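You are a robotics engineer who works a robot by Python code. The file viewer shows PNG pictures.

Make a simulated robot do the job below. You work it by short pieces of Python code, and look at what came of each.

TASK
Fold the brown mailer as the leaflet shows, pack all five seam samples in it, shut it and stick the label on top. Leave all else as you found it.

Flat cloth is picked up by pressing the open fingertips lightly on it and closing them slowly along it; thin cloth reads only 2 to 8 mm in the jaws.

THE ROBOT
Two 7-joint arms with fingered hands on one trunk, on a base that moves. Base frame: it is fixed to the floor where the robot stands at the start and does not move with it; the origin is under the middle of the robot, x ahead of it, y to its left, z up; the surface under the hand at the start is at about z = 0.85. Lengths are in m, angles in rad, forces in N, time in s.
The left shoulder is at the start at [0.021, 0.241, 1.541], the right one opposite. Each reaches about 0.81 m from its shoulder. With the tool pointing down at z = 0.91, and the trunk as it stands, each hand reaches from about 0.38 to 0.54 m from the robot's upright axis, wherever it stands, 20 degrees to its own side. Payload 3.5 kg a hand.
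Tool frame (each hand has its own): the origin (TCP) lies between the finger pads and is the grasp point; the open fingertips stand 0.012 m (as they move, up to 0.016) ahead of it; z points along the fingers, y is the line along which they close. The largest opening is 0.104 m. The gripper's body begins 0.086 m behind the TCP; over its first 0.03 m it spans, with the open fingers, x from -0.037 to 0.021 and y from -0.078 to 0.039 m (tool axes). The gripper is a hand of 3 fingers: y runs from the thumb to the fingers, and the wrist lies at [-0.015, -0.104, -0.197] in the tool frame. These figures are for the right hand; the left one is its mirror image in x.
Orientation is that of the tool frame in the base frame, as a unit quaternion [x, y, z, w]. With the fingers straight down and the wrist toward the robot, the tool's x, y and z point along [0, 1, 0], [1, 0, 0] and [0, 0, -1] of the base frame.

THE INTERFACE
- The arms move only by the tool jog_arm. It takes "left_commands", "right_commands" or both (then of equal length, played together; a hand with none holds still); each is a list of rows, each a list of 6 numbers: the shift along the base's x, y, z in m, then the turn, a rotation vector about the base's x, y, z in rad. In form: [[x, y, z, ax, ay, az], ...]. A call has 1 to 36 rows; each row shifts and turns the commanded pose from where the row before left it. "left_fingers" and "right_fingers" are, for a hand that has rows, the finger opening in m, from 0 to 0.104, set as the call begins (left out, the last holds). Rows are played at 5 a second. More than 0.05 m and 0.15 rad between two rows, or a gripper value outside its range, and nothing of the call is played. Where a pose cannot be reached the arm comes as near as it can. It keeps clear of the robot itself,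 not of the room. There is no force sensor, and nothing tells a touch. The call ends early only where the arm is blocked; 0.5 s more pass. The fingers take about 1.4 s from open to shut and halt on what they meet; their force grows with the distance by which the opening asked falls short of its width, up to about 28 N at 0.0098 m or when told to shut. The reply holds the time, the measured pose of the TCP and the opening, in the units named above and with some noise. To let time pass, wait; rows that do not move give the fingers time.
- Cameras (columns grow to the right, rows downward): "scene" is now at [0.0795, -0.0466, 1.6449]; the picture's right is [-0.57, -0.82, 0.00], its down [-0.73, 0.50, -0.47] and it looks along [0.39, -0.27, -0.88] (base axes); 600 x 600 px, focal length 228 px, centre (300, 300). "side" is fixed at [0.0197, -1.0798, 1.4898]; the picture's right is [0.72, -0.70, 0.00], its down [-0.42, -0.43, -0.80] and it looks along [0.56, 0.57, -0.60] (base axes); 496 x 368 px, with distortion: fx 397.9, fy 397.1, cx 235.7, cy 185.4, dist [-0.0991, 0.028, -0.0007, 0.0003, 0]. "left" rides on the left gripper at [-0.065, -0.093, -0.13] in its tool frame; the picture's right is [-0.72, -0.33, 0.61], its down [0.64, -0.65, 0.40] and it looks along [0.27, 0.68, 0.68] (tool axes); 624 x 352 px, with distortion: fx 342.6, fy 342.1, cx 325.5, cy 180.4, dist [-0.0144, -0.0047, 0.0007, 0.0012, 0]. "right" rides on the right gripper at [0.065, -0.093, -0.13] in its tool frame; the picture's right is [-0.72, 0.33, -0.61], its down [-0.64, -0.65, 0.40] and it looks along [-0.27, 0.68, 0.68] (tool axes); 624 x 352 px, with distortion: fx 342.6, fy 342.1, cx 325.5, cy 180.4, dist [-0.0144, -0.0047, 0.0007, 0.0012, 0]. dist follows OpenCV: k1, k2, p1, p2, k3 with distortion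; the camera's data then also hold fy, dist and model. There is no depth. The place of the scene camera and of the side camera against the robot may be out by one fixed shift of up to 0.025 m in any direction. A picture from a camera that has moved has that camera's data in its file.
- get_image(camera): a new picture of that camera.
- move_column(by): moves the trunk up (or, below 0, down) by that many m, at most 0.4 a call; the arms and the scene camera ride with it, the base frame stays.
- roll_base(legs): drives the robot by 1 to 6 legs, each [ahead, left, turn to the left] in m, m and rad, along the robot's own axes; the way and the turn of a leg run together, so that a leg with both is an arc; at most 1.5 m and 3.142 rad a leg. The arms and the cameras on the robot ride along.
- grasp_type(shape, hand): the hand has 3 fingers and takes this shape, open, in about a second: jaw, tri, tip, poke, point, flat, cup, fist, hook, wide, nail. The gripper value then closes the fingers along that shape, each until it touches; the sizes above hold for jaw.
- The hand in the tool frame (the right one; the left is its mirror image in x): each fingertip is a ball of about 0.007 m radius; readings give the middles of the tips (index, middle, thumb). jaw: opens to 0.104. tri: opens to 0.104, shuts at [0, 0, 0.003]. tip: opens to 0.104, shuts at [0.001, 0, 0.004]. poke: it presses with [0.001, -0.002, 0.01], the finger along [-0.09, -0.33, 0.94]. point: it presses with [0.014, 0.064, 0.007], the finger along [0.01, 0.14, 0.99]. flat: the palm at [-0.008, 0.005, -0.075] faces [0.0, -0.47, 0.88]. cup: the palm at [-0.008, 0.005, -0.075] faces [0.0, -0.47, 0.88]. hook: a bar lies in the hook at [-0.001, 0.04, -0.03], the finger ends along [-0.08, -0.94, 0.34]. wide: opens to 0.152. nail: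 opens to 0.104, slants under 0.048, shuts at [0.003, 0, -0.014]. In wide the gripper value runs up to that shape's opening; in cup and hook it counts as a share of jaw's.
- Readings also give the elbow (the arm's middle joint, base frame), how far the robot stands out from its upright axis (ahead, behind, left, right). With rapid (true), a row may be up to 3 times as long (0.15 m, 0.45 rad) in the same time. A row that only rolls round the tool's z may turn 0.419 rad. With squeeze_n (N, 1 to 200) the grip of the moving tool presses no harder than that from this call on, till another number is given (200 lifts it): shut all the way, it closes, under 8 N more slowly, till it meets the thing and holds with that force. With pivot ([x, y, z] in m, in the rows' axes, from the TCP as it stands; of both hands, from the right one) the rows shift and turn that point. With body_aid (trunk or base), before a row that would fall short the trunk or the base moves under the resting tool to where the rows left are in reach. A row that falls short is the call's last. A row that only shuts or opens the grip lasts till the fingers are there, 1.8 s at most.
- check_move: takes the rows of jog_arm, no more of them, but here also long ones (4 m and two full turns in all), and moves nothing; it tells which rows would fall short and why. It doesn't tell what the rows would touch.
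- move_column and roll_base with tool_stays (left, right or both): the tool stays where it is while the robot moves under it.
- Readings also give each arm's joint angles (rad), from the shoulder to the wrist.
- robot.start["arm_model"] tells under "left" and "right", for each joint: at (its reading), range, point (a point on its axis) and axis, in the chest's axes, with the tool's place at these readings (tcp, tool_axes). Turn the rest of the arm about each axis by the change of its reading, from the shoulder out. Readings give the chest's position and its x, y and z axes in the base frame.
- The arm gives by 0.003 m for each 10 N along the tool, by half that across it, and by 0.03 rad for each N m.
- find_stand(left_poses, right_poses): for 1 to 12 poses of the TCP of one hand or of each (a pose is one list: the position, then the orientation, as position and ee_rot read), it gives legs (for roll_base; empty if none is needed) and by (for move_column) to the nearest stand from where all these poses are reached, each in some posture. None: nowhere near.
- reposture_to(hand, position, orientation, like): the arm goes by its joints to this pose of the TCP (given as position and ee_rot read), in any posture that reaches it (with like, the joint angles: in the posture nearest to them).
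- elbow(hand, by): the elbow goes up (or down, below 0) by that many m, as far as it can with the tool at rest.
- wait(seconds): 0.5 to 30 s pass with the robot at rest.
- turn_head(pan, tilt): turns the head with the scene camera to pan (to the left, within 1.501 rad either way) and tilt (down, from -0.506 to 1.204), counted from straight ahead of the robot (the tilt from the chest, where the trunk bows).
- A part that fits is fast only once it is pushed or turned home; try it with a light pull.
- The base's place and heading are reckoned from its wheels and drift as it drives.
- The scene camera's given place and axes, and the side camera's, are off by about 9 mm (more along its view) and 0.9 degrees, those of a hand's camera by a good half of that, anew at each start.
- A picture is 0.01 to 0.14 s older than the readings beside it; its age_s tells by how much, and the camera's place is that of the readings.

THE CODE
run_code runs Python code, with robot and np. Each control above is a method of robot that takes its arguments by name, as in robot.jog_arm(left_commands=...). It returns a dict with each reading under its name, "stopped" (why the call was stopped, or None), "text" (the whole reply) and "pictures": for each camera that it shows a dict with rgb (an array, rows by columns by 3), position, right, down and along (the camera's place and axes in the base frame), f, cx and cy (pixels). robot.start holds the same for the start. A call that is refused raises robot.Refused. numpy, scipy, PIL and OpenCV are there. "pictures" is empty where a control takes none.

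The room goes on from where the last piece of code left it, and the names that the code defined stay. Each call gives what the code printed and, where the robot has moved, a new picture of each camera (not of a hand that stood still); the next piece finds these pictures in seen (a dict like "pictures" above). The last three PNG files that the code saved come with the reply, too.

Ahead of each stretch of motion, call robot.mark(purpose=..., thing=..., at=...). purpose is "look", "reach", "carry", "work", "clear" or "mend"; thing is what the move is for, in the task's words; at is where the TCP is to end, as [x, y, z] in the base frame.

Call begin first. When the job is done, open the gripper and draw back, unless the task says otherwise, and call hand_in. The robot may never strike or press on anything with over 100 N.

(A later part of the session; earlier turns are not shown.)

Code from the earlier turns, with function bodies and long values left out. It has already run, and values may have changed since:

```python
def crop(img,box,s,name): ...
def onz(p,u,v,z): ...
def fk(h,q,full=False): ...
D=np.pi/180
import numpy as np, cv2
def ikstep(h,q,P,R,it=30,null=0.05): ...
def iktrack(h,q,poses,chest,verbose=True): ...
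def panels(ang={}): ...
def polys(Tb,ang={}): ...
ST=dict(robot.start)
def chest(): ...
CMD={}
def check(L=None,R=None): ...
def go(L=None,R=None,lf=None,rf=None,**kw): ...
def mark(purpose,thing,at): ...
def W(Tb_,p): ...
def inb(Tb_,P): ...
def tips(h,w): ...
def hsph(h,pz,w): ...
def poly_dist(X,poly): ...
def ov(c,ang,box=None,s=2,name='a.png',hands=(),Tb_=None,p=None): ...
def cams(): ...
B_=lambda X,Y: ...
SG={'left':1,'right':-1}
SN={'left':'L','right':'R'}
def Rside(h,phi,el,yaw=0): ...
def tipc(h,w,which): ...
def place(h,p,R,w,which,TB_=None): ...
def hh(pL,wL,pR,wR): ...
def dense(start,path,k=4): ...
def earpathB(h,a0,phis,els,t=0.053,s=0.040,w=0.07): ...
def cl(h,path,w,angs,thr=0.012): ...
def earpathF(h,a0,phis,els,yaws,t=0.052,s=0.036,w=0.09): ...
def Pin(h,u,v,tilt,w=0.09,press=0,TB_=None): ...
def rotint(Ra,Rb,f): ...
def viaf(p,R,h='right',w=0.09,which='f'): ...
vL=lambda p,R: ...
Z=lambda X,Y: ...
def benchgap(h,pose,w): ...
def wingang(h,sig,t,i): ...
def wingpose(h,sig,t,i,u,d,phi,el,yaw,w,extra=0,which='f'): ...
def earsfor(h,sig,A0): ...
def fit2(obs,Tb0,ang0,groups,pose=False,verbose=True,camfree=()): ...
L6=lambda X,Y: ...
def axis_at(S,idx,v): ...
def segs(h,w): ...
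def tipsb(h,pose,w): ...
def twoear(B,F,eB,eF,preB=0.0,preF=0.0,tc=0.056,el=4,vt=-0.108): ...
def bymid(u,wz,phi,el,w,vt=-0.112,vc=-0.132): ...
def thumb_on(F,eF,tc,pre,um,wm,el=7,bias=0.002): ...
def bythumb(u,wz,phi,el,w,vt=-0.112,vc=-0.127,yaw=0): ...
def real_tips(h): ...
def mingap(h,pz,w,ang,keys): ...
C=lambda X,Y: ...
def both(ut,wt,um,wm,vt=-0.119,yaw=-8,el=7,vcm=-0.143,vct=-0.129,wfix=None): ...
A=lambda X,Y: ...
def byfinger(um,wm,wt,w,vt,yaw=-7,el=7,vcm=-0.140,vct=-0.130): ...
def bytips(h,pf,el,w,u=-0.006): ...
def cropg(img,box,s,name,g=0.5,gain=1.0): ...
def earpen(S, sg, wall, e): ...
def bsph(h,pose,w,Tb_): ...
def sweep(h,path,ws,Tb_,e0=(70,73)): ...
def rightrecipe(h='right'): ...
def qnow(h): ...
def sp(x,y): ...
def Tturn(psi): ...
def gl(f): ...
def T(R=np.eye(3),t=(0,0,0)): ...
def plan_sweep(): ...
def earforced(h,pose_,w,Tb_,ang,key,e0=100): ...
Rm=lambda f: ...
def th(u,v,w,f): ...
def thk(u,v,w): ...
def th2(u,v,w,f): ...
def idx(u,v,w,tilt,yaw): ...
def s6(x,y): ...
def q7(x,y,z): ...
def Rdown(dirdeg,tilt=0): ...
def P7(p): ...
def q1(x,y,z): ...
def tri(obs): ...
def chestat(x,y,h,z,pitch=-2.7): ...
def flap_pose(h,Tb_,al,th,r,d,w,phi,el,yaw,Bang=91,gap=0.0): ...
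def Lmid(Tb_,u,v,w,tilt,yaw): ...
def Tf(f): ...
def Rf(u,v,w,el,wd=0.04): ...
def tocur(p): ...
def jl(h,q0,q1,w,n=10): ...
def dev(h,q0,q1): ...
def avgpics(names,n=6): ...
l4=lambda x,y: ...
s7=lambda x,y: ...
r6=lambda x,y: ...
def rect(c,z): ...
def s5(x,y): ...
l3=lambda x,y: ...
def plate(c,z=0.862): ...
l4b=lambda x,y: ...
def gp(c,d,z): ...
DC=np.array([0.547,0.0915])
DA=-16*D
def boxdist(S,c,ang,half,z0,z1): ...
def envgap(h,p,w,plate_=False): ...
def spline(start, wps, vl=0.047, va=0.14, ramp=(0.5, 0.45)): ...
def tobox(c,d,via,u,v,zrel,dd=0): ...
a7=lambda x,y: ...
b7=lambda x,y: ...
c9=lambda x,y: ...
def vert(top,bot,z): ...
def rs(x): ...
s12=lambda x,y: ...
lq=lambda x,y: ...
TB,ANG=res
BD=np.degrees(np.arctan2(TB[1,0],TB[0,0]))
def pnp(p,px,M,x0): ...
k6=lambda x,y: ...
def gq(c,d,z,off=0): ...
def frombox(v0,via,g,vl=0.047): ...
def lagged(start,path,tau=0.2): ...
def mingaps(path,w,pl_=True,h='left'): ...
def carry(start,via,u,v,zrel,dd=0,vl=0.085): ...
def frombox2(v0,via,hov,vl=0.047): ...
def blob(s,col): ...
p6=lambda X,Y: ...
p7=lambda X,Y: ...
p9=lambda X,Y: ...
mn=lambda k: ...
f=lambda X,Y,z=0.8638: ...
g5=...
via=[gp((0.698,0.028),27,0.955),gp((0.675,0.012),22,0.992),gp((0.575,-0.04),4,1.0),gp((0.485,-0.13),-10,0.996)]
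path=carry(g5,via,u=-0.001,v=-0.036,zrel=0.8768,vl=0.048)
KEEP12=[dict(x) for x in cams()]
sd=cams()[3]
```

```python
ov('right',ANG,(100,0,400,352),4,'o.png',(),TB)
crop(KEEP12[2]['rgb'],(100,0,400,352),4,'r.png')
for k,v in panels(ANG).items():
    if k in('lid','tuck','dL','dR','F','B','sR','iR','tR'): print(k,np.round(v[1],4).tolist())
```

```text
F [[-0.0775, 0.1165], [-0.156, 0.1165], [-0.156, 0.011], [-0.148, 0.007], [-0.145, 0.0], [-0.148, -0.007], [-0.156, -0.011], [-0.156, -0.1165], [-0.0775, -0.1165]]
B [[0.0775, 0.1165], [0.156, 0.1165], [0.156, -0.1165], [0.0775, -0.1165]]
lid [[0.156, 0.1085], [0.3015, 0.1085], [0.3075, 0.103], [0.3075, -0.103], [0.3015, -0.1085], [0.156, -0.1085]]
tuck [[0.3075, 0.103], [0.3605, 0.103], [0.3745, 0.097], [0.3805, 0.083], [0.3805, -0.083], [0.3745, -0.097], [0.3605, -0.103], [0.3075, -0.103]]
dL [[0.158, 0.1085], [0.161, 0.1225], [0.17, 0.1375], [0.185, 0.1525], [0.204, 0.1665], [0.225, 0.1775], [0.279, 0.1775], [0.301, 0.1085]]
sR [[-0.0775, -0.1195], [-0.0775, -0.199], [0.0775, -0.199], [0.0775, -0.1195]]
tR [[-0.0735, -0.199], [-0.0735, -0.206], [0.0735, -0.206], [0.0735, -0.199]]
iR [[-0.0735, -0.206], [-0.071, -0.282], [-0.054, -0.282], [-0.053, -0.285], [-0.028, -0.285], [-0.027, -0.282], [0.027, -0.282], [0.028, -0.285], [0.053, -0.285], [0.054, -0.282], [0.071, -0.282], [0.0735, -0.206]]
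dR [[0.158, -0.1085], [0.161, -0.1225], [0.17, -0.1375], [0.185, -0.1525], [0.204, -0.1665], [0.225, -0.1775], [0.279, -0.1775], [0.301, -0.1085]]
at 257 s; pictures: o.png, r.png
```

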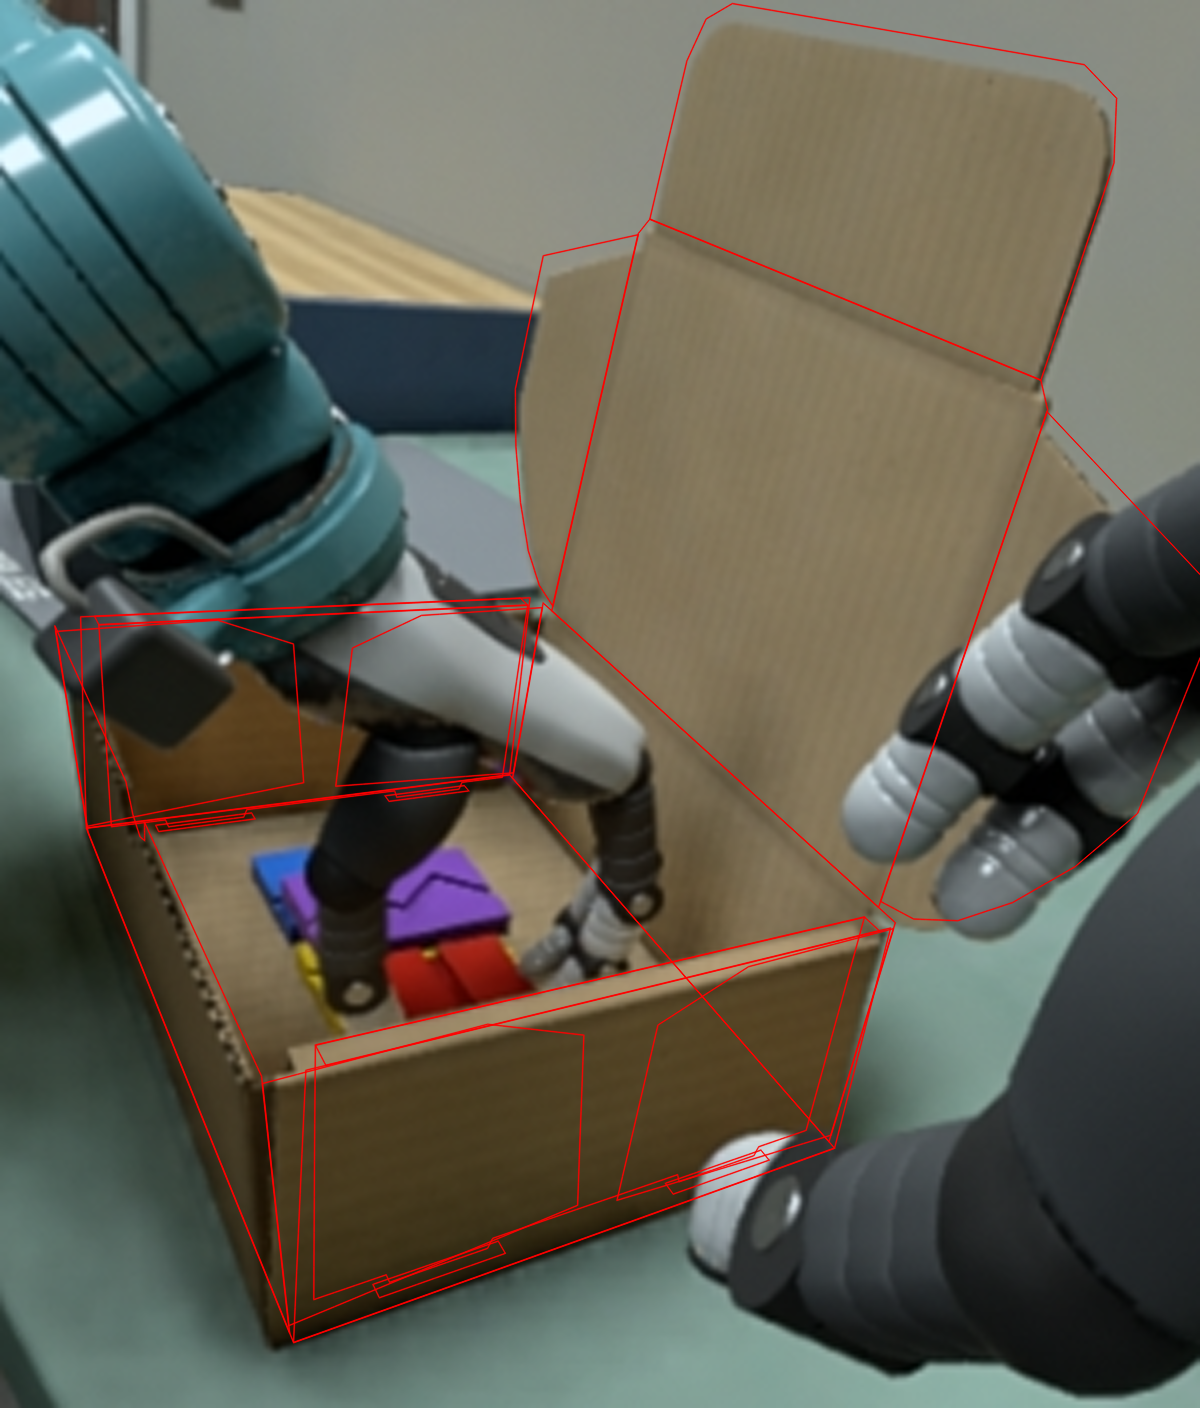

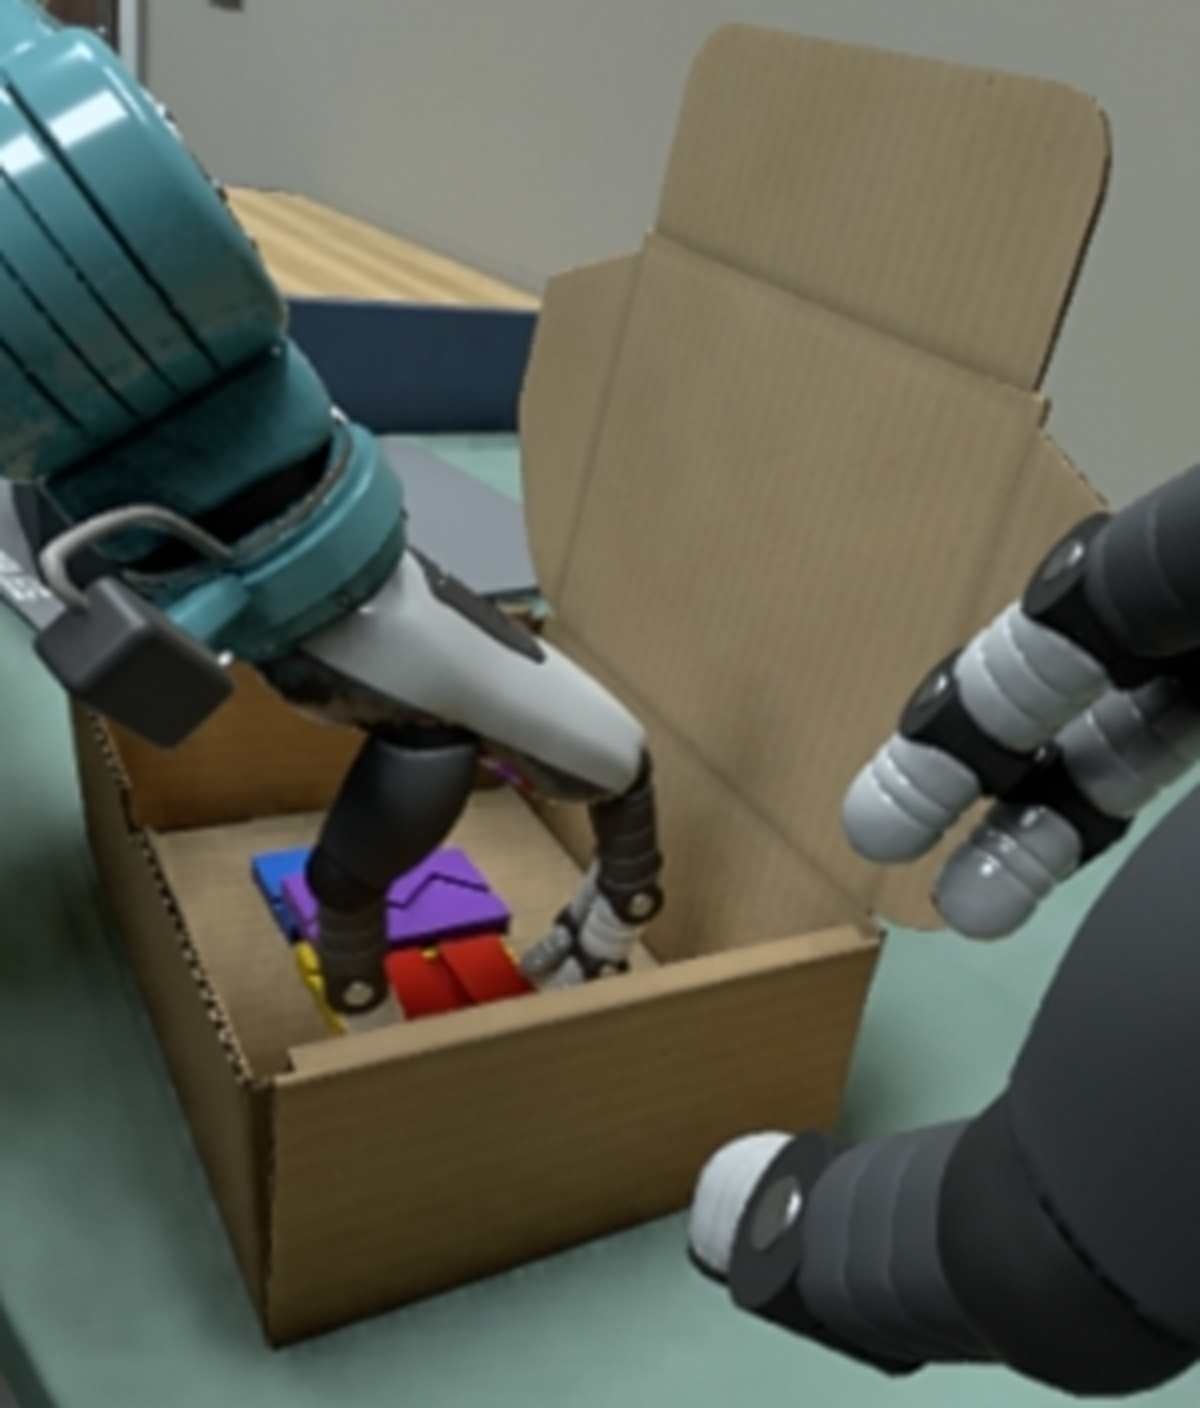

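```python
TB_old=TB.copy(); TB=TB.copy(); TB[:3,3]+=TB[:3,:3]@np.array([-0.002,0.002,0])
am=robot.start['arm_model']
for h in('left','right'): print(h,[np.round(j['range'],2).tolist() for j in (am[h]['joints'] if 'joints' in am[h] else am[h])] if True else 0)
print(chest(), ST['trunk travel left (down, up)'])
out=iktrack('left',qnow('left'),[CMD['left']],chest(),False); print(out)
print(qnow('right'))
```

```text
Traceback (most recent call last):
  File "code226", line 3, in <module>
    for h in('left','right'): print(h,[np.round(j['range'],2).tolist() for j in (am[h]['joints'] if 'joints' in am[h] else am[h])] if True else 0)
                                                ~^^^^^^^^^
TypeError: string indices must be integers, not 'str'
at 257 s; pictures: none, as the robot has not moved
```

```python
print(am['left'].keys(), np.round(am['left']['range'],2).tolist(), np.round(am['right']['range'],2).tolist())
print(chest(), ST['trunk travel left (down, up)'])
out=iktrack('left',qnow('left'),[CMD['left']],chest(),False); print(out)
print(qnow('right')); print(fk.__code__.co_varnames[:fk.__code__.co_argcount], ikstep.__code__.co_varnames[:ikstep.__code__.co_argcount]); print(fk('left',qnow('left')))
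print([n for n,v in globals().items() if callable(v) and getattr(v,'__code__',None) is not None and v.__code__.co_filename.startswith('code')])
```

```text
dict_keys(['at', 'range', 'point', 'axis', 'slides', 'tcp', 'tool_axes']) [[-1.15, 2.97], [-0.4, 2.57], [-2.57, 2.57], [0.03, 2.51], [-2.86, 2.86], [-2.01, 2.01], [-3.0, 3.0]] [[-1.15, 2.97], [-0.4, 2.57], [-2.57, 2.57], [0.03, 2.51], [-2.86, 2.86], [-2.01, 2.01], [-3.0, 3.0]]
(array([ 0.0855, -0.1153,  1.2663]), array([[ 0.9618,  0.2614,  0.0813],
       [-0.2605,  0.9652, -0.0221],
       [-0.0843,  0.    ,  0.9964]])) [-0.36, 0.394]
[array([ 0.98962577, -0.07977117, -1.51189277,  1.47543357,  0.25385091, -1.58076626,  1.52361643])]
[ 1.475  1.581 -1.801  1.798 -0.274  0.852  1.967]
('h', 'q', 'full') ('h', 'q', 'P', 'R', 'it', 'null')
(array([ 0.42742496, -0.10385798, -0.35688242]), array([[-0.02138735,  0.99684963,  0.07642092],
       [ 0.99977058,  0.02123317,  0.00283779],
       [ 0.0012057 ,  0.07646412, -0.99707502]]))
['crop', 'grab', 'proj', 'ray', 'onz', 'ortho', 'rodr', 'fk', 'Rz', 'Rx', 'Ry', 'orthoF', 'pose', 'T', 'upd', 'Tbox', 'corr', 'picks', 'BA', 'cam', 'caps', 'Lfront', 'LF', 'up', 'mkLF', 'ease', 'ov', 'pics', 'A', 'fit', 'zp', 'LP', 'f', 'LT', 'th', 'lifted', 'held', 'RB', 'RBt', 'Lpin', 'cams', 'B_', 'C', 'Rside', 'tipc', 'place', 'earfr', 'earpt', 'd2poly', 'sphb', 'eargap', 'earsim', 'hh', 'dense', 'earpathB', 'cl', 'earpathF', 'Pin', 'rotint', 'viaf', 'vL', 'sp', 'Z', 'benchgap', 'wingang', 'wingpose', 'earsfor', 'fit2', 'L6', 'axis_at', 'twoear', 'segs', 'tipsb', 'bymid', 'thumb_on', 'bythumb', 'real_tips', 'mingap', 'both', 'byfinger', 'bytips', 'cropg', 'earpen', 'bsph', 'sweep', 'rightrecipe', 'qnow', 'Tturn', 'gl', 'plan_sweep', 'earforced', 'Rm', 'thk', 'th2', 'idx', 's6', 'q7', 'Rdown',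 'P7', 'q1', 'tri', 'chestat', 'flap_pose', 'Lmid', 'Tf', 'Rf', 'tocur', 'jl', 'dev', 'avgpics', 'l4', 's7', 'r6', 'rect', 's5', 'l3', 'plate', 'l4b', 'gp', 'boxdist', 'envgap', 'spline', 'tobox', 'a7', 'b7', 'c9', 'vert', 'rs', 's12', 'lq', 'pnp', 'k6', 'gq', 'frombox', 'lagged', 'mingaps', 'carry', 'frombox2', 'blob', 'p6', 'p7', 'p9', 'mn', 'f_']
at 257 s; pictures: none, as the robot has not moved
```

```python
WO=0.045
def fseq(h,phi,el,yaw,w=WO,r=0.105):
    S=[(97,0,.058,0.012,87),(97,0,.058,0,87),(88,20,.056,0,89),(77,45,.053,0,91),(77,70,.05,0,91),(78,95,.047,0,91),(60,96,.047,0,91),(42,96,.047,0,91)]
    return [flap_pose(h,TB,al,th,r,d,w,phi,el,yaw,Bang=B,gap=g) for al,th,d,g,B in S],S
for h in('left','right'):
  for phi,el,yaw in [(90,25,0),(100,30,0),(105,35,0),(100,35,-10),(100,35,10),(110,45,0),(100,45,-15)]:
    P_,S=fseq(h,phi,el,yaw)
    res=[]
    for p,(al,th,d,g,B) in zip(P_,S):
        a=dict(ANG); a.update(B=B,lid=180-al-B,dL=th,dR=th)
        Sx=hsph(h,p,WO); pl=polys(TB,a)
        tp=np.array([p[0]+p[1]@t for t in np.array(tips(h,WO))])
        far=np.linalg.norm(Sx[:,None,:3]-tp[None,:2],axis=2).min(1)>0.012
        gf=(poly_dist(Sx[far,:3],pl['d'+SN[h]])-Sx[far,3]).min()
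        go_=min((poly_dist(Sx[:,:3],pl[k])-Sx[:,3]).min() for k in ('lid','tuck','s'+SN[h],'t'+SN[h],'F','B'))
        res.append((int(gf*1000),int(go_*1000)))
    print(h,(phi,el,yaw),res)
```

```text
left (90, 25, 0) [(19, 50), (7, 47), (11, 45), (14, 42), (12, 39), (8, 31), (8, 27), (8, 18)]
left (100, 30, 0) [(17, 49), (5, 46), (9, 45), (12, 42), (10, 39), (7, 31), (6, 26), (6, 19)]
left (105, 35, 0) [(16, 48), (4, 46), (8, 45), (11, 43), (9, 38), (5, 30), (5, 24), (4, 18)]
left (100, 35, -10) [(16, 49), (4, 46), (8, 44), (11, 41), (10, 39), (7, 32), (6, 26), (6, 19)]
left (100, 35, 10) [(18, 49), (6, 46), (9, 45), (11, 43), (8, 37), (4, 26), (4, 20), (3, 17)]
left (110, 45, 0) [(15, 47), (3, 45), (6, 44), (8, 42), (5, 37), (2, 27), (2, 18), (1, 13)]
left (100, 45, -15) [(16, 48), (4, 45), (8, 43), (10, 40), (8, 38), (4, 30), (4, 22), (3, 17)]
right (90, 25, 0) [(19, 50), (7, 47), (11, 45), (14, 42), (12, 39), (8, 31), (8, 27), (8, 18)]
right (100, 30, 0) [(17, 49), (5, 46), (9, 45), (12, 42), (10, 39), (7, 31), (6, 26), (6, 19)]
right (105, 35, 0) [(16, 48), (4, 46), (8, 45), (11, 43), (9, 38), (5, 30), (5, 24), (4, 18)]
right (100, 35, -10) [(16, 49), (4, 46), (8, 44), (11, 41), (10, 39), (7, 32), (6, 26), (6, 19)]
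right (100, 35, 10) [(18, 49), (6, 46), (9, 45), (11, 43), (8, 37), (4, 26), (4, 20), (3, 17)]
right (110, 45, 0) [(15, 47), (3, 45), (6, 44), (8, 42), (5, 37), (2, 27), (2, 18), (1, 13)]
right (100, 45, -15) [(16, 48), (4, 45), (8, 43), (10, 40), (8, 38), (4, 30), (4, 22), (3, 17)]
at 257 s; pictures: none, as the robot has not moved
```

```python
RNG=np.array(am['left']['range'])
def bp(h,u,v,w,phi,el,yaw,wd=WO,which='f'): return place(h,[u,SG[h]*v,w],Rside(h,phi,el,yaw),wd,which)
def approach(h,phi,el,yaw,P_):
    pre=inb(TB,P_[0][0]+P_[0][1]@tipc(h,WO,'f'))
    if h=='left':
        wp=[gp(W(TB,[-0.002,-0.036,0]),BD,0.91),gp(W(TB,[-0.006,-0.02,0]),BD,0.955),bp(h,0.02,0.07,0.135,90,78,0),bp(h,0.04,0.19,0.165,phi,el+12,yaw),bp(h,0.075,0.215,pre[2],phi,el,yaw),bp(h,pre[0]+0.002,0.2,pre[2],phi,el,yaw),P_[0]]
    else:
        wp=[bp(h,0.07,0.225,pre[2],phi,el,yaw),bp(h,pre[0]+0.002,0.2,pre[2],phi,el,yaw),P_[0]]
    return spline(CMD[h],wp)
def track(h,path,dz=0,q=None):
    ch=chest(); ch=(ch[0]+[0,0,dz],ch[1])
    Q=np.array(iktrack(h,qnow(h) if q is None else q,path,ch,False))
    e=[np.linalg.norm(ch[0]+ch[1]@fk(h,q_)[0]-p[0]) for q_,p in zip(Q,path)]
    m=np.minimum(Q-RNG[:,0],RNG[:,1]-Q)
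    return Q,max(e),m.min(0)
for h in('left','right'):
  for phi,el,yaw in [(90,25,0),(100,30,0),(100,35,-15),(100,35,15),(110,40,0)]:
    P_,S=fseq(h,phi,el,yaw); path=approach(h,phi,el,yaw,P_)+P_[1:]
    for dz in (0,0.1):
        Q,e,m=track(h,path,dz); print(h,(phi,el,yaw),dz,'err %.3f'%e,'marg',m.round(2),'q',Q[-8].round(2),Q[-1].round(2))
```

```text
left (90, 25, 0) 0 err 0.000 marg [1.04 0.33 1.07 0.18 1.48 0.15 1.48] q [ 0.41  0.61 -0.37  1.89  1.2  -0.77  0.81] [-0.12  0.56 -0.4   2.25  0.78 -0.61  0.93]
left (90, 25, 0) 0.1 err 0.000 marg [1.04 0.28 1.13 0.38 1.31 0.4  1.55] q [ 0.3   0.5  -0.39  1.64  1.38 -0.64  0.4 ] [-0.11  0.53 -0.52  1.91  1.13 -0.33  0.45]
left (100, 30, 0) 0 err 0.000 marg [1.06 0.33 1.07 0.18 1.39 0.15 1.48] q [ 0.42  0.63 -0.4   1.86  1.29 -0.72  0.56] [-0.09  0.6  -0.42  2.23  0.85 -0.54  0.71]
left (100, 30, 0) 0.1 err 0.000 marg [1.07 0.28 1.13 0.38 1.21 0.4  1.55] q [ 0.32  0.51 -0.39  1.61  1.48 -0.64  0.12] [-0.09  0.56 -0.54  1.88  1.31 -0.3   0.12]
left (100, 35, -15) 0 err 0.000 marg [0.9  0.33 1.07 0.09 2.09 0.15 1.48] q [ 0.32  0.5  -0.36  2.08  0.63 -0.86  1.06] [-0.25  0.34 -0.41  2.37  0.23 -0.73  1.  ]
left (100, 35, -15) 0.1 err 0.000 marg [0.86 0.28 1.13 0.33 2.03 0.4  1.55] q [ 0.19  0.43 -0.37  1.84  0.69 -0.59  0.8 ] [-0.3   0.29 -0.4   2.03  0.39 -0.39  0.74]
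left (100, 35, 15) 0 err 0.000 marg [1.26 0.33 1.07 0.23 1.17 0.15 1.48] q [ 0.59  0.59 -0.4   1.64  1.57 -1.    0.19] [ 0.11  0.68 -0.45  2.12  1.28 -0.72  0.36]
left (100, 35, 15) 0.1 err 0.000 marg [1.17 0.28 1.13 0.41 1.14 0.4  1.55] q [ 0.49  0.47 -0.37  1.4   1.61 -0.97 -0.14] [ 0.02  0.52 -0.44  1.8   1.47 -0.69 -0.12]
left (110, 40, 0) 0 err 0.000 marg [1.12 0.33 1.07 0.19 1.39 0.16 1.48] q [ 0.49  0.66 -0.44  1.85  1.29 -0.77  0.38] [-0.03  0.63 -0.45  2.25  0.81 -0.62  0.57]
left (110, 40, 0) 0.1 err 0.000 marg [1.1  0.28 1.13 0.39 1.24 0.4  1.55] q [ 0.37  0.55 -0.45  1.62  1.43 -0.66 -0.01] [-0.05  0.58 -0.55  1.92  1.12 -0.37  0.1 ]
right (90, 25, 0) 0 err 0.000 marg [1.29 0.99 0.97 0.35 2.43 1.17 0.12] q [ 1.14  1.21 -1.44  1.66 -0.32  0.4   2.83] [ 0.13  1.33 -0.78  2.12  0.17  0.13  2.02]
right (90, 25, 0) 0.1 err 0.000 marg [1.24 1.17 1.2  0.64 2.43 1.17 0.32] q [ 0.69  1.01 -1.05  1.41 -0.43  0.51  2.68] [ 0.09  1.07 -0.82  1.79 -0.07  0.28  2.05]
right (100, 30, 0) 0 err 0.000 marg [1.23 1.   0.97 0.38 2.34 1.17 0.24] q [ 0.9   1.17 -1.12  1.62 -0.51  0.48  2.76] [ 0.07  1.3  -0.7   2.09 -0.04  0.18  2.03]
right (100, 30, 0) 0.1 err 0.000 marg [1.23 1.18 1.2  0.67 2.45 1.17 0.55] q [ 0.68  0.98 -1.01  1.36 -0.42  0.57  2.45] [ 0.08  1.05 -0.79  1.75 -0.13  0.34  1.91]
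right (100, 35, -15) 0 err 0.000 marg [0.87 0.95 0.85 0.15 2.48 1.2  0.26] q [ 1.35  1.28 -1.71  1.92 -0.07 -0.06  2.47] [-0.28  1.15 -0.37  2.31 -0.08 -0.25  1.95]
right (100, 35, -15) 0.1 err 0.000 marg [0.9  1.16 1.2  0.43 2.46 1.2  0.95] q [ 0.7   1.1  -1.17  1.69  0.19  0.04  1.95] [-0.25  0.89 -0.46  1.98  0.4  -0.04  1.23]
right (100, 35, 15) 0 err 0.000 marg [1.58 1.02 0.98 0.55 2.18 1.02 0.21] q [ 1.    1.03 -1.07  1.35 -0.67  0.89  2.74] [ 0.43  1.29 -0.92  1.94 -0.56  0.47  2.51]
right (100, 35, 15) 0.1 err 0.000 marg [1.46 1.2  1.2  0.82 2.22 0.96 0.5 ] q [ 0.85  0.87 -1.05  1.08 -0.62  0.94  2.47] [ 0.3   1.05 -0.89  1.63 -0.56  0.58  2.27]
right (110, 40, 0) 0 err 0.000 marg [1.33 1.   0.97 0.37 2.14 1.19 0.29] q [ 0.93  1.16 -1.1   1.62 -0.67  0.53  2.7 ] [ 0.18  1.33 -0.77  2.11 -0.35  0.16  2.15]
right (110, 40, 0) 0.1 err 0.000 marg [1.3  1.18 1.2  0.65 2.38 1.19 0.69] q [ 0.76  1.   -1.09  1.38 -0.48  0.56  2.32] [ 0.15  1.09 -0.84  1.79 -0.24  0.29  1.82]
at 257 s; pictures: none, as the robot has not moved
```

```python
WO=0.06; PH,EL,YW=98,30,0
def bp(h,u,v,w,phi,el,yaw,wd=0.06,which='f'): return place(h,[u,SG[h]*v,w],Rside(h,phi,el,yaw),wd,which)
pre={h:flap_pose(h,TB,96.5,0,0.105,0.056,WO,PH,EL,YW,Bang=87,gap=0.012) for h in('left','right')}
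pp=inb(TB,pre['left'][0]+pre['left'][1]@tipc('left',WO,'f')); print(pp)
wl=[gp(W(TB_old,[-0.001,-0.036,0]),BD,0.905),gp(W(TB_old,[-0.006,-0.02,0]),BD,0.95),bp('left',0.025,0.075,0.135,91,76,0),bp('left',0.035,0.175,0.165,95,46,0),bp('left',0.062,0.218,pp[2]-0.002,PH,EL+3,0),bp('left',pp[0]+0.002,0.212,pp[2],PH,EL,0),bp('left',pp[0]+0.004,0.185,pp[2],PH,EL,0),pre['left']]
pL=[CMD['left']]+spline(CMD['left'],wl,vl=0.045)
print('R now',tipsb('right',CMD['right'],0.04).round(3))
wr=[bp('right',0.05,0.232,pp[2]+0.003,PH+12,EL+6,0),bp('right',pp[0]+0.002,0.215,pp[2],PH+2,EL+1,0),bp('right',pp[0]+0.004,0.185,pp[2],PH,EL,0),pre['right']]
pR=spline(CMD['right'],wr,vl=0.028,va=0.1)
print(len(pL),len(pR)); pR=[CMD['right']]*(len(pL)-len(pR))+pR
def gaps(h,p,w,ang=None,keys=None):
    S=hsph(h,p,w); pl=polys(TB,ANG if ang is None else ang)
    g={k:(poly_dist(S[:,:3],v)-S[:,3]).min() for k,v in pl.items() if k in (keys or('F','B','lid','tuck','dL','dR','sL','iL','sR','iR','tL','tR'))}
    g['disp']=boxdist(S,DC,DA,np.array([0.056,0.06]),0.85,0.932); g['lab']=boxdist(S,np.array([0.576,0.082]),DA,np.array([0.06,0.04]),0.925,0.934)
    return g
def worst(h,path,w,ang=None,keys=None,start=None):
    st=start or CMD[h]; G=[gaps(h,p,w,ang,keys) for p in dense(st,path,3)+lagged(st,path)]
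    return {k:int(min(g[k] for g in G)*1000) for k in G[0] if min(g[k] for g in G)<0.04}
print(worst('left',pL,WO),worst('right',pR,WO)); print(min(hh(a,WO,b,WO) for a,b in zip(pL,pR)))
print(check(L=pL,R=pR))
```

```text
[0.1148565  0.1645     0.18028359]
R now [[-0.036 -0.232  0.198]
 [-0.025 -0.241  0.189]
 [-0.073 -0.266  0.175]]
15 11
{'F': 29, 'B': 16, 'lid': 17, 'dL': 10} {'dR': 13}
0.10949442687861485
check(15 rows/1): every row is in reach
True
at 257 s; pictures: scene, side
```

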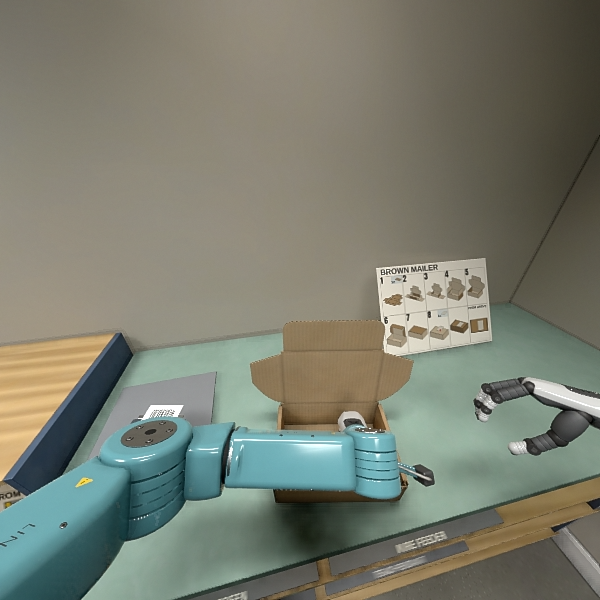

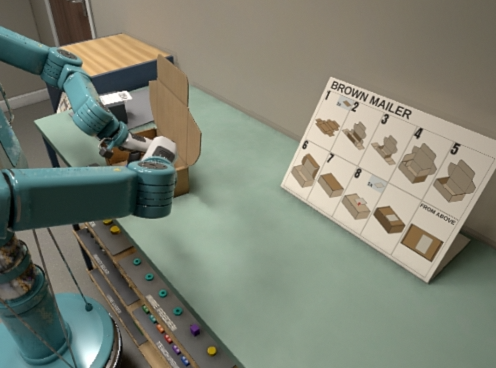

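```python
s=cams()[0]; print('leaflet foot',inb(TB,onz(s,388,356,0.85)).round(3),inb(TB,onz(s,492,341,0.85)).round(3))
wl=[gp(W(TB_old,[-0.001,-0.036,0]),BD,0.905),gp(W(TB_old,[-0.006,-0.02,0]),BD,0.95),bp('left',0.024,0.075,0.135,91,76,0),bp('left',0.03,0.18,0.165,95,46,0),bp('left',0.058,0.224,pp[2]-0.002,PH,EL+3,0),bp('left',pp[0]+0.003,0.215,pp[2],PH,EL,0),bp('left',pp[0]+0.005,0.185,pp[2],PH,EL,0),pre['left']]
pL=[CMD['left']]+spline(CMD['left'],wl,vl=0.044)
pR=spline(CMD['right'],wr,vl=0.028,va=0.1); pR=[CMD['right']]*(len(pL)-len(pR))+pR
gL,gR=worst('left',pL,WO),worst('right',pR,WO); print(len(pL),gL,gR)
if check(L=pL,R=pR) and min(gL.values())>=11 and min(gR.values())>=11:
    mark('reach','dust flaps of the mailer lid',pre['left'][0])
    print(go(L=pL,R=pR,lf=WO,rf=WO,squeeze_n=28))
    avgpics(['scene','left','right'],3)
    ov('scene',ANG,(215,310,445,520),4,'o.png',('left','right'),TB)
```

```text
leaflet foot [ 0.307 -0.238 -0.003] [ 0.368 -0.645 -0.003]
15 {'F': 29, 'B': 16, 'lid': 17, 'dL': 11} {'dR': 13}
check(15 rows/1): every row is in reach
 l P [ 0.565  -0.135   1.0306] err mm [-1.5  1.1 -1.9] rot [ 0.005  0.008 -0.007] w 0.0595 q [ 1.09  1.02 -1.4   1.9   1.13 -0.14  1.2 ] 
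    tips [[-0.0063, 0.037, 0.0036], [0.0106, 0.037, 0.0041], [0.0001, -0.0377, 0.0024]]
 r P [ 0.4835 -0.464   1.0328] err mm [-0.   0.3  0.3] rot [ 0.004  0.003 -0.005] w 0.0594 q [ 1.43  1.22 -1.82  1.68  0.09  0.39  2.33] 
    tips [[0.0061, 0.0372, 0.0053], [-0.0112, 0.0373, 0.0041], [0.0001, -0.0385, 0.0031]]
 t 261.7 chest z 1.2672 stopped None {"left joints allow a turn about the tool's z of": [0.0, -3.142], "right joints allow a turn about the tool's z of": [0.349, -1.571]}
True
at 262 s; pictures: scene, right, left, side, o.png
```

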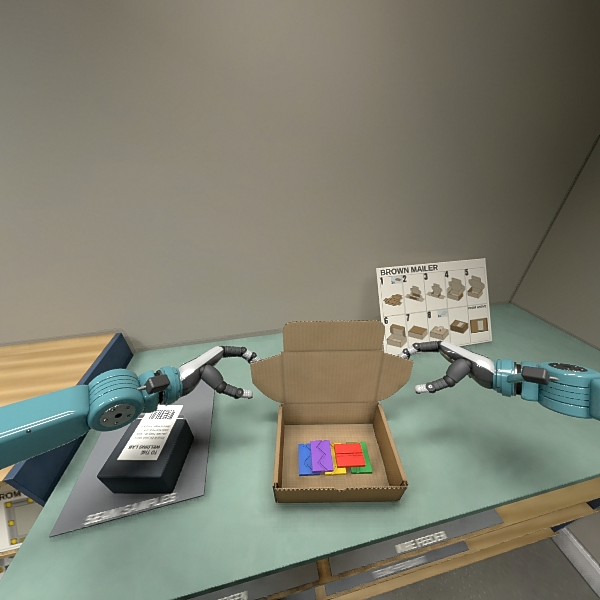

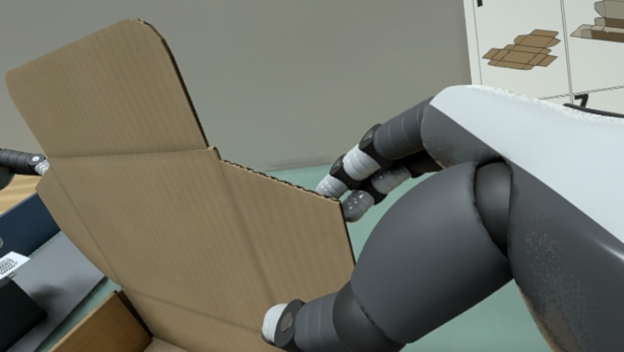

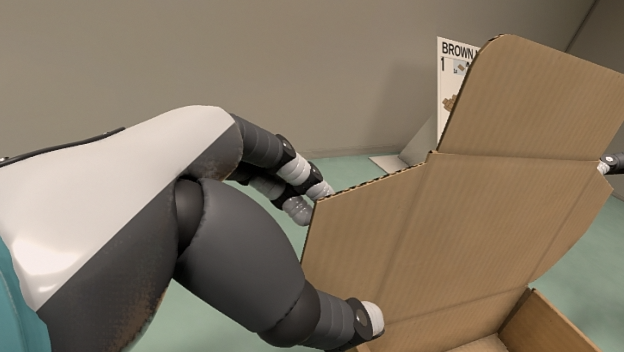

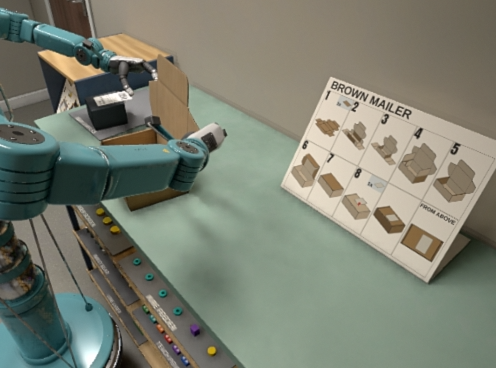

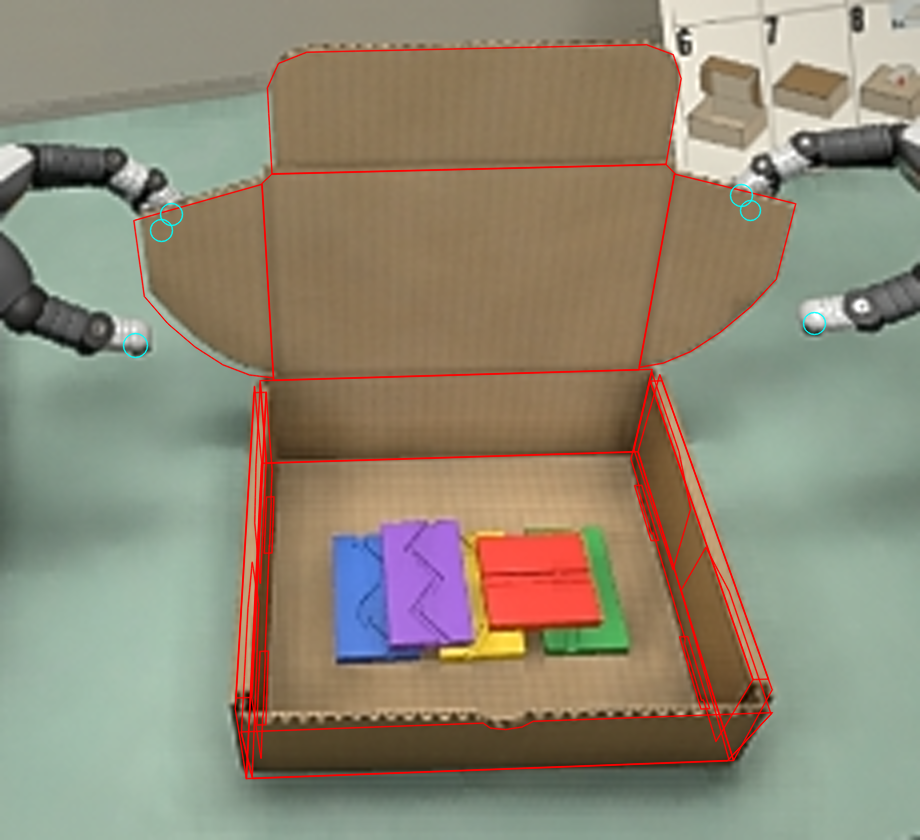

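```python
KEEP13=[dict(x) for x in cams()]
ov('left',ANG,(260,0,624,352),3,'ol.png',('left','right'),TB)
ov('right',ANG,(0,0,400,352),3,'or.png',('left','right'),TB)
```

```text
at 262 s; pictures: ol.png, or.png
```

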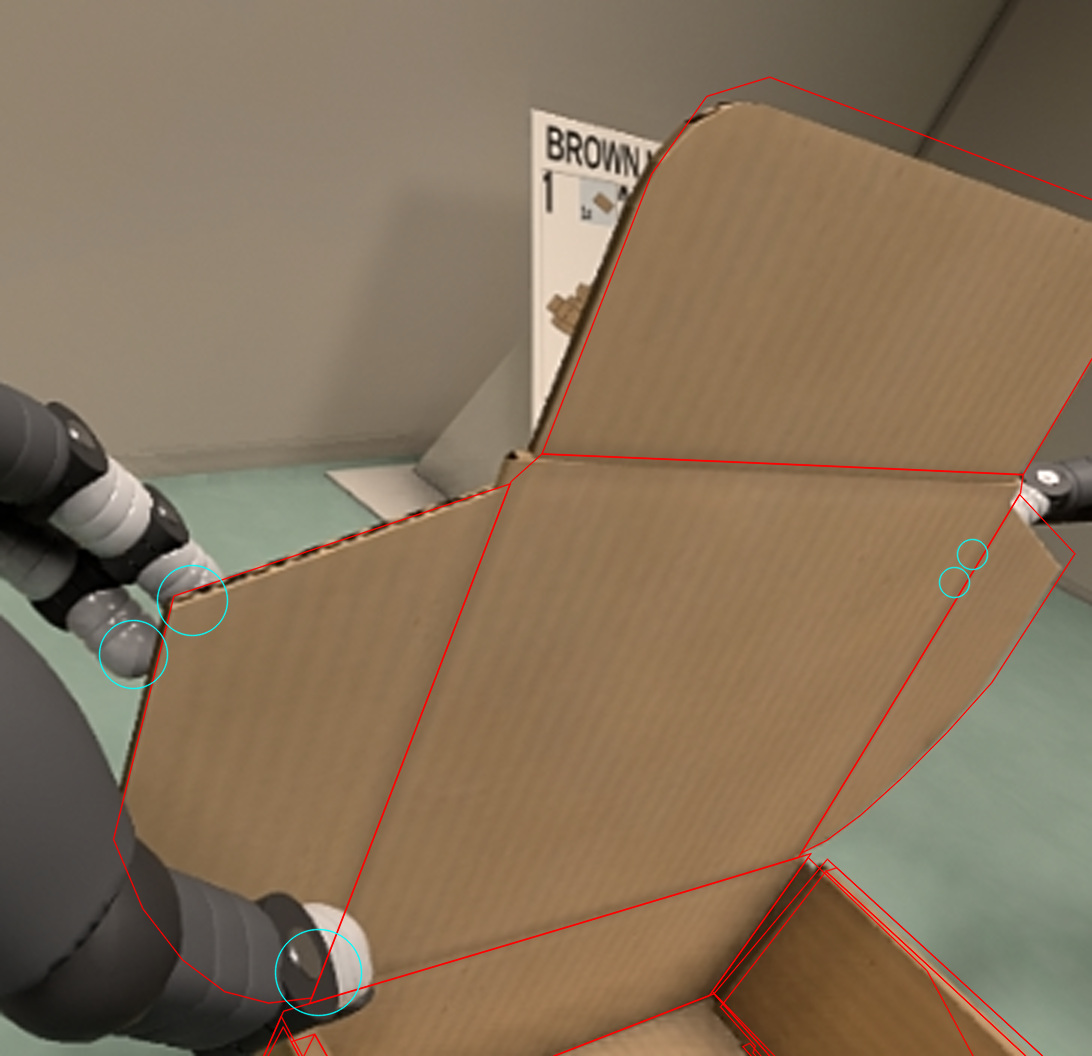

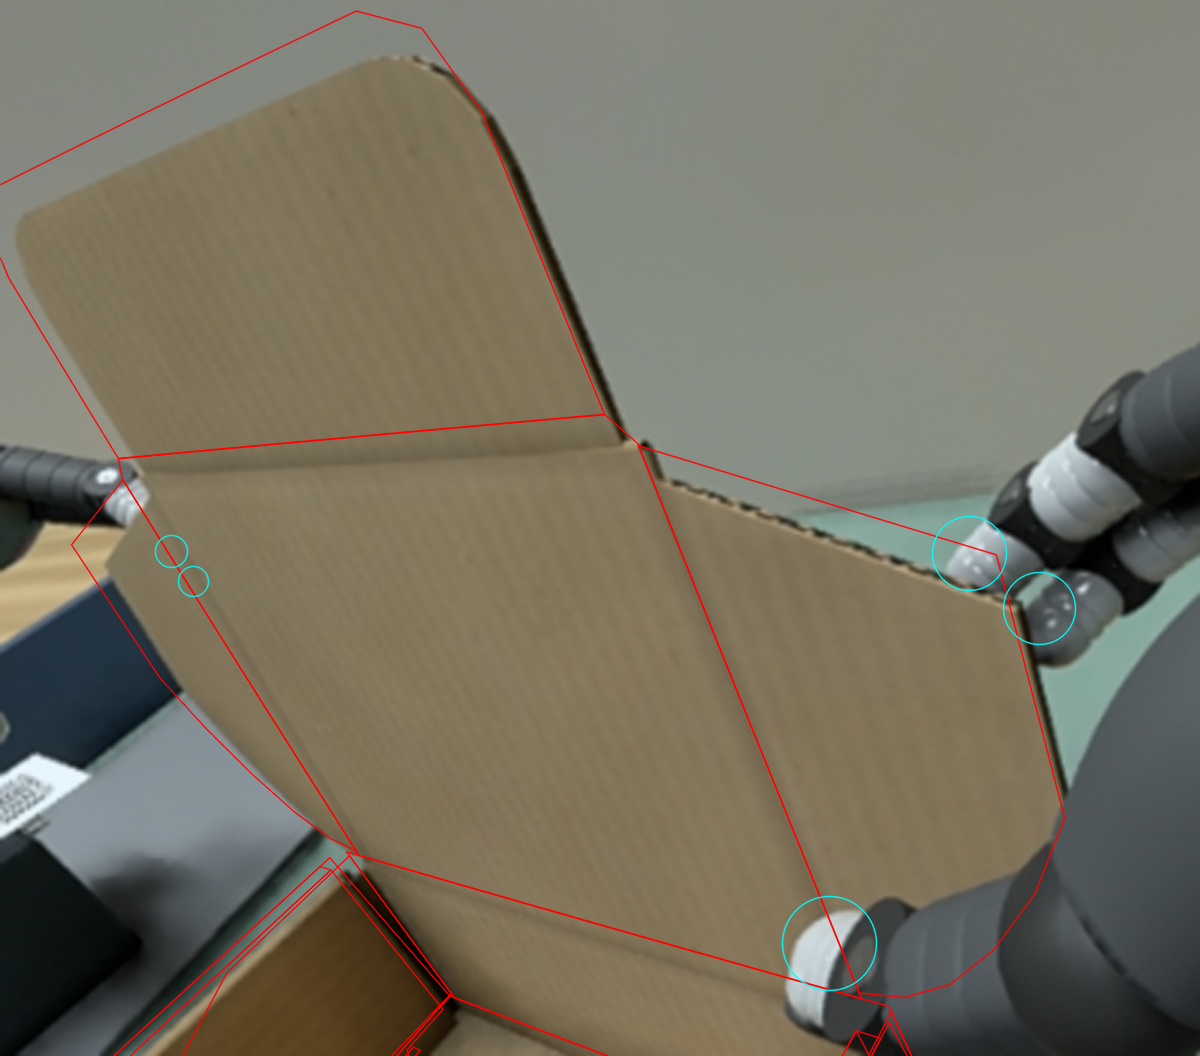

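```python
H0=np.array([0.078,0,0.0785]); RB_=0.0075
def flapframe(al,th):
    er=np.array([-np.cos(al*D),0,np.sin(al*D)]); ni=np.array([-np.sin(al*D),0,-np.cos(al*D)])  # along lid, inner normal
    ed=np.cos(th*D)*np.array([0,1,0.])+np.sin(th*D)*ni; no=-(np.cos(th*D)*ni-np.sin(th*D)*np.array([0,1,0.]))
    return H0+[0,0.1085,0],er,ed,no
def ballat(al,th,r,d):
    o,er,ed,no=flapframe(al,th); return o+r*er+d*ed+(0.0025+RB_)*no
EDG=np.array([(.002,0),(.005,.014),(.014,.029),(.029,.044),(.048,.058),(.069,.069)]); EDG=np.array([EDG[i]+(EDG[i+1]-EDG[i])*t for i in range(5) for t in np.linspace(0,1,6)[:-1]])
def simflap(P,mu,kl=0.13/67,kf=0.085/67,al0=99):
    al,th=97.,0.; ft=np.zeros(2); prev=None; log=[]; K=400.; thp=0; alp=al0
    for p in P:
        for it in range(250):
            o,er,ed,no=flapframe(al,th); x=p-o; r,d,g=x@er,x@ed,x@no-0.01
            N=max(0,-g)*K*5
            cur=np.array([r,d+RB_*th*D])
            if prev is not None: ft=ft+K*(cur-prev)
            prev=cur; m=np.linalg.norm(ft)
            if m>mu*N: ft=ft*(mu*N/max(m,1e-9))
            F=-N*no+ft[0]*er+ft[1]*ed; c=p-RB_*no-o
            tl=2*np.cross(c,F)[1]; tf=np.cross(c,F)@np.cross(ed,-no)
            E=o+EDG[:,:1]*er+EDG[:,1:]*ed+0.00125*no
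            pen=np.minimum(np.minimum(0.079-E[:,2],E[:,1]-0.1105),np.minimum(0.122-E[:,1],0.0735-E[:,0])); i=pen.argmax(); wc=0
            if pen[i]>0:
                Fw=(np.array([0,0,1.]) if 0.079-E[i,2]<E[i,1]-0.1105 else np.array([0,-1.,0]))*pen[i]*8000; wc=np.linalg.norm(Fw)
                tl+=2*np.cross(E[i]-o,Fw)[1]; tf+=np.cross(E[i]-o,Fw)@np.cross(ed,-no)
            thp=np.clip(thp,th-67,th+67); alp=np.clip(alp,al-67,al+67)
            al+=np.clip(0.6*(tl+kl*(alp-al)-0.028*np.cos(al*D)),-0.1,0.1); th+=np.clip(3*(tf-kf*(th-thp)),-0.2,0.2)
        log.append((al,th,r,d,N,wc))
    return np.array(log)
def fpath(S,r,d0,n=6):
    S=np.array(S,float); T_=np.linspace(0,len(S)-1,(len(S)-1)*n+1); al=np.interp(T_,range(len(S)),S[:,0]); th=np.interp(T_,range(len(S)),S[:,1])
    return [ballat(a,t,r,d0-RB_*t*D) for a,t in zip(al,th)]
for name,S,r in [('A',[(97,0),(88,20),(78,45),(77,70),(78,99),(60,99)],0.11),('B',[(97,0),(76,15),(70,35),(76,60),(78,80),(78,99),(60,99)],0.11),('B8',[(97,0),(76,15),(70,35),(76,60),(78,80),(78,99),(60,99)],0.09)]:
    for mu in (0.5,1.0):
        L=simflap(fpath(S,r,0.054),mu); print(name,mu,'maxwall %.1f dmin %.3f dmax %.3f'%(L[:,5].max(),L[:,3].min(),L[:,3].max()),[ '%d/%d d%d r%d'%(l[0],l[1],l[3]*1000,l[2]*1000) for l in L[6::6]])
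```

```text
A 0.5 maxwall 0.0 dmin 0.003 dmax 0.054 ['82/8 d50 r110', '63/12 d39 r113', '54/7 d23 r116', '52/1 d3 r117', '34/2 d3 r117']
A 1.0 maxwall 0.0 dmin 0.003 dmax 0.054 ['82/8 d50 r110', '64/14 d39 r113', '54/7 d23 r116', '52/1 d3 r117', '34/2 d3 r117']
B 0.5 maxwall 0.0 dmin 0.003 dmax 0.054 ['74/12 d51 r110', '60/14 d45 r111', '55/8 d30 r115', '53/4 d16 r117', '52/0 d3 r117', '34/2 d3 r117']
B 1.0 maxwall 0.0 dmin 0.003 dmax 0.054 ['74/12 d51 r110', '61/16 d45 r111', '55/9 d30 r115', '53/4 d16 r117', '52/0 d3 r117', '34/1 d3 r117']
B8 0.5 maxwall 0.0 dmin 0.003 dmax 0.054 ['75/14 d52 r90', '60/18 d45 r92', '52/11 d30 r96', '48/5 d16 r98', '47/1 d3 r98', '29/2 d3 r98']
B8 1.0 maxwall 0.0 dmin 0.003 dmax 0.054 ['75/13 d51 r90', '64/24 d46 r91', '54/17 d30 r96', '48/5 d16 r98', '47/0 d3 r98', '29/1 d3 r98']
at 262 s; pictures: none, as the robot has not moved
```

```python
def simflap2(PP,mu,kl=0.13/67,kf=0.085/67,al0=99,muw=0.4):
    al,th=97.,0.; ft=np.zeros((2,2)); prev=[None,None]; log=[]; K=1500.; thp=0; alp=al0
    for ps in PP:
        for it in range(260):
            o,er,ed,no=flapframe(al,th); ax=np.cross(ed,-no); tl=tf=0; inf=[]
            for j,p in enumerate(ps):
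                x=p-o; r,d,g=x@er,x@ed,x@no-0.01
                N=max(0,-g)*2000 if d<np.interp(r,[.002,.014,.029,.048,.069,.123,.145],[0,.029,.044,.058,.069,.069,0])+0.002 else 0
                cur=np.array([r,d+RB_*th*D])
                if prev[j] is not None: ft[j]+=K*(cur-prev[j])
                prev[j]=cur; m=np.hypot(*ft[j])
                if m>mu*N: ft[j]*=mu*N/max(m,1e-9)
                F=-N*no+ft[j,0]*er+ft[j,1]*ed; c=x-RB_*no; M=np.cross(c,F); tl+=2*M[1]; tf+=M@ax; inf+=[r,d,N]
            E=o+EDG[:,:1]*er+EDG[:,1:]*ed+0.00125*no
            pen=np.minimum(np.minimum(0.079-E[:,2],E[:,1]-0.1105),np.minimum(0.122-E[:,1],0.0735-E[:,0])); i=pen.argmax(); wc=0
            if pen[i]>0:
                Fw=(np.array([0,0,1.]) if 0.079-E[i,2]<E[i,1]-0.1105 else np.array([0,-1.,0]))*pen[i]*8000; wc=np.linalg.norm(Fw)
                M=np.cross(E[i]-o,Fw); tl+=2*M[1]; tf+=M@ax
            thp=np.clip(thp,th-67,th+67); alp=np.clip(alp,al-67,al+67)
            al+=np.clip(0.7*(tl+kl*(alp-al)-0.028*np.cos(al*D)),-0.1,0.1); th+=np.clip(3*(tf-kf*(th-thp)),-0.2,0.2)
        log.append([al,th,wc]+inf)
    return np.array(log)
def twoballs(al,th,r,d,phi,el):
    R=Rside('left',phi,el,0); t=np.array(tips('left',WO)); m=ballat(al,th,r,d); i=m+R@(t[0]-t[1])
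    o,er,ed,no=flapframe(al,th); g=(i-o)@no-0.01
    if g<0: m=m-g*no; i=i-g*no
    return np.array([m,i])
def fpath2(S,r,d0,phi,el,n=5):
    S=np.array(S,float); T_=np.linspace(0,len(S)-1,(len(S)-1)*n+1); al=np.interp(T_,range(len(S)),S[:,0]); th=np.interp(T_,range(len(S)),S[:,1])
    return [twoballs(a,t,r,d0-RB_*t*D,phi,el) for a,t in zip(al,th)]
SA=[(97,0),(80,10),(66,22),(63,32),(68,50),(75,70),(77,85),(77,99),(62,99)]
SB=[(97,0),(80,10),(62,20),(57,32),(64,50),(74,70),(77,85),(77,99),(62,99)]
import time
t0=time.time()
for name,S,r,d0,el in [('A',SA,0.068,0.059,15),('B',SB,0.068,0.059,15)]:
    for mu,kf in ((0.4,.085),(0.7,.085),(0.7,.12)):
        L=simflap2(fpath2(S,r,d0,90,el),mu,kf=kf/67); print(name,el,mu,kf,'wall %.1f'%L[:,2].max(),[ '%d/%d d%d r%d'%(l[0],l[1],l[4]*1000,l[3]*1000) for l in L[5::5]])
print(time.time()-t0)
```

```text
A 15 0.4 0.085 wall 21.1 ['82/13 d57 r67', '68/24 d56 r67', '62/31 d54 r68', '56/36 d44 r73', '55/44 d32 r78', '59/70 d28 r78', '64/102 d29 r76', '64/97 d49 r65']
A 15 0.7 0.085 wall 1.0 ['82/13 d57 r67', '69/25 d57 r67', '65/33 d55 r67', '64/46 d49 r69', '69/64 d45 r71', '71/82 d42 r72', '71/99 d39 r72', '71/95 d56 r59']
A 15 0.7 0.12 wall 1.5 ['80/10 d57 r67', '64/20 d55 r68', '58/26 d53 r69', '50/28 d42 r74', '40/11 d27 r80', '37/6 d17 r81', '35/2 d7 r82', '20/3 d7 r82']
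B 15 0.4 0.085 wall 8.8 ['82/13 d57 r67', '68/26 d58 r66', '60/35 d56 r66', '59/45 d49 r70', '63/59 d40 r74', '67/79 d37 r74', '67/100 d33 r75', '67/96 d53 r62']
B 15 0.7 0.085 wall 2.4 ['82/13 d57 r67', '68/26 d58 r66', '61/35 d56 r66', '63/49 d52 r68', '70/66 d46 r70', '73/82 d43 r70', '72/98 d41 r71', '72/95 d58 r58']
B 15 0.7 0.12 wall 5.6 ['80/10 d57 r67', '62/20 d56 r67', '57/31 d55 r67', '59/44 d49 r70', '67/63 d44 r72', '70/80 d41 r72', '70/98 d38 r72', '69/95 d54 r61']
34.985979318618774
at 262 s; pictures: none, as the robot has not moved
```

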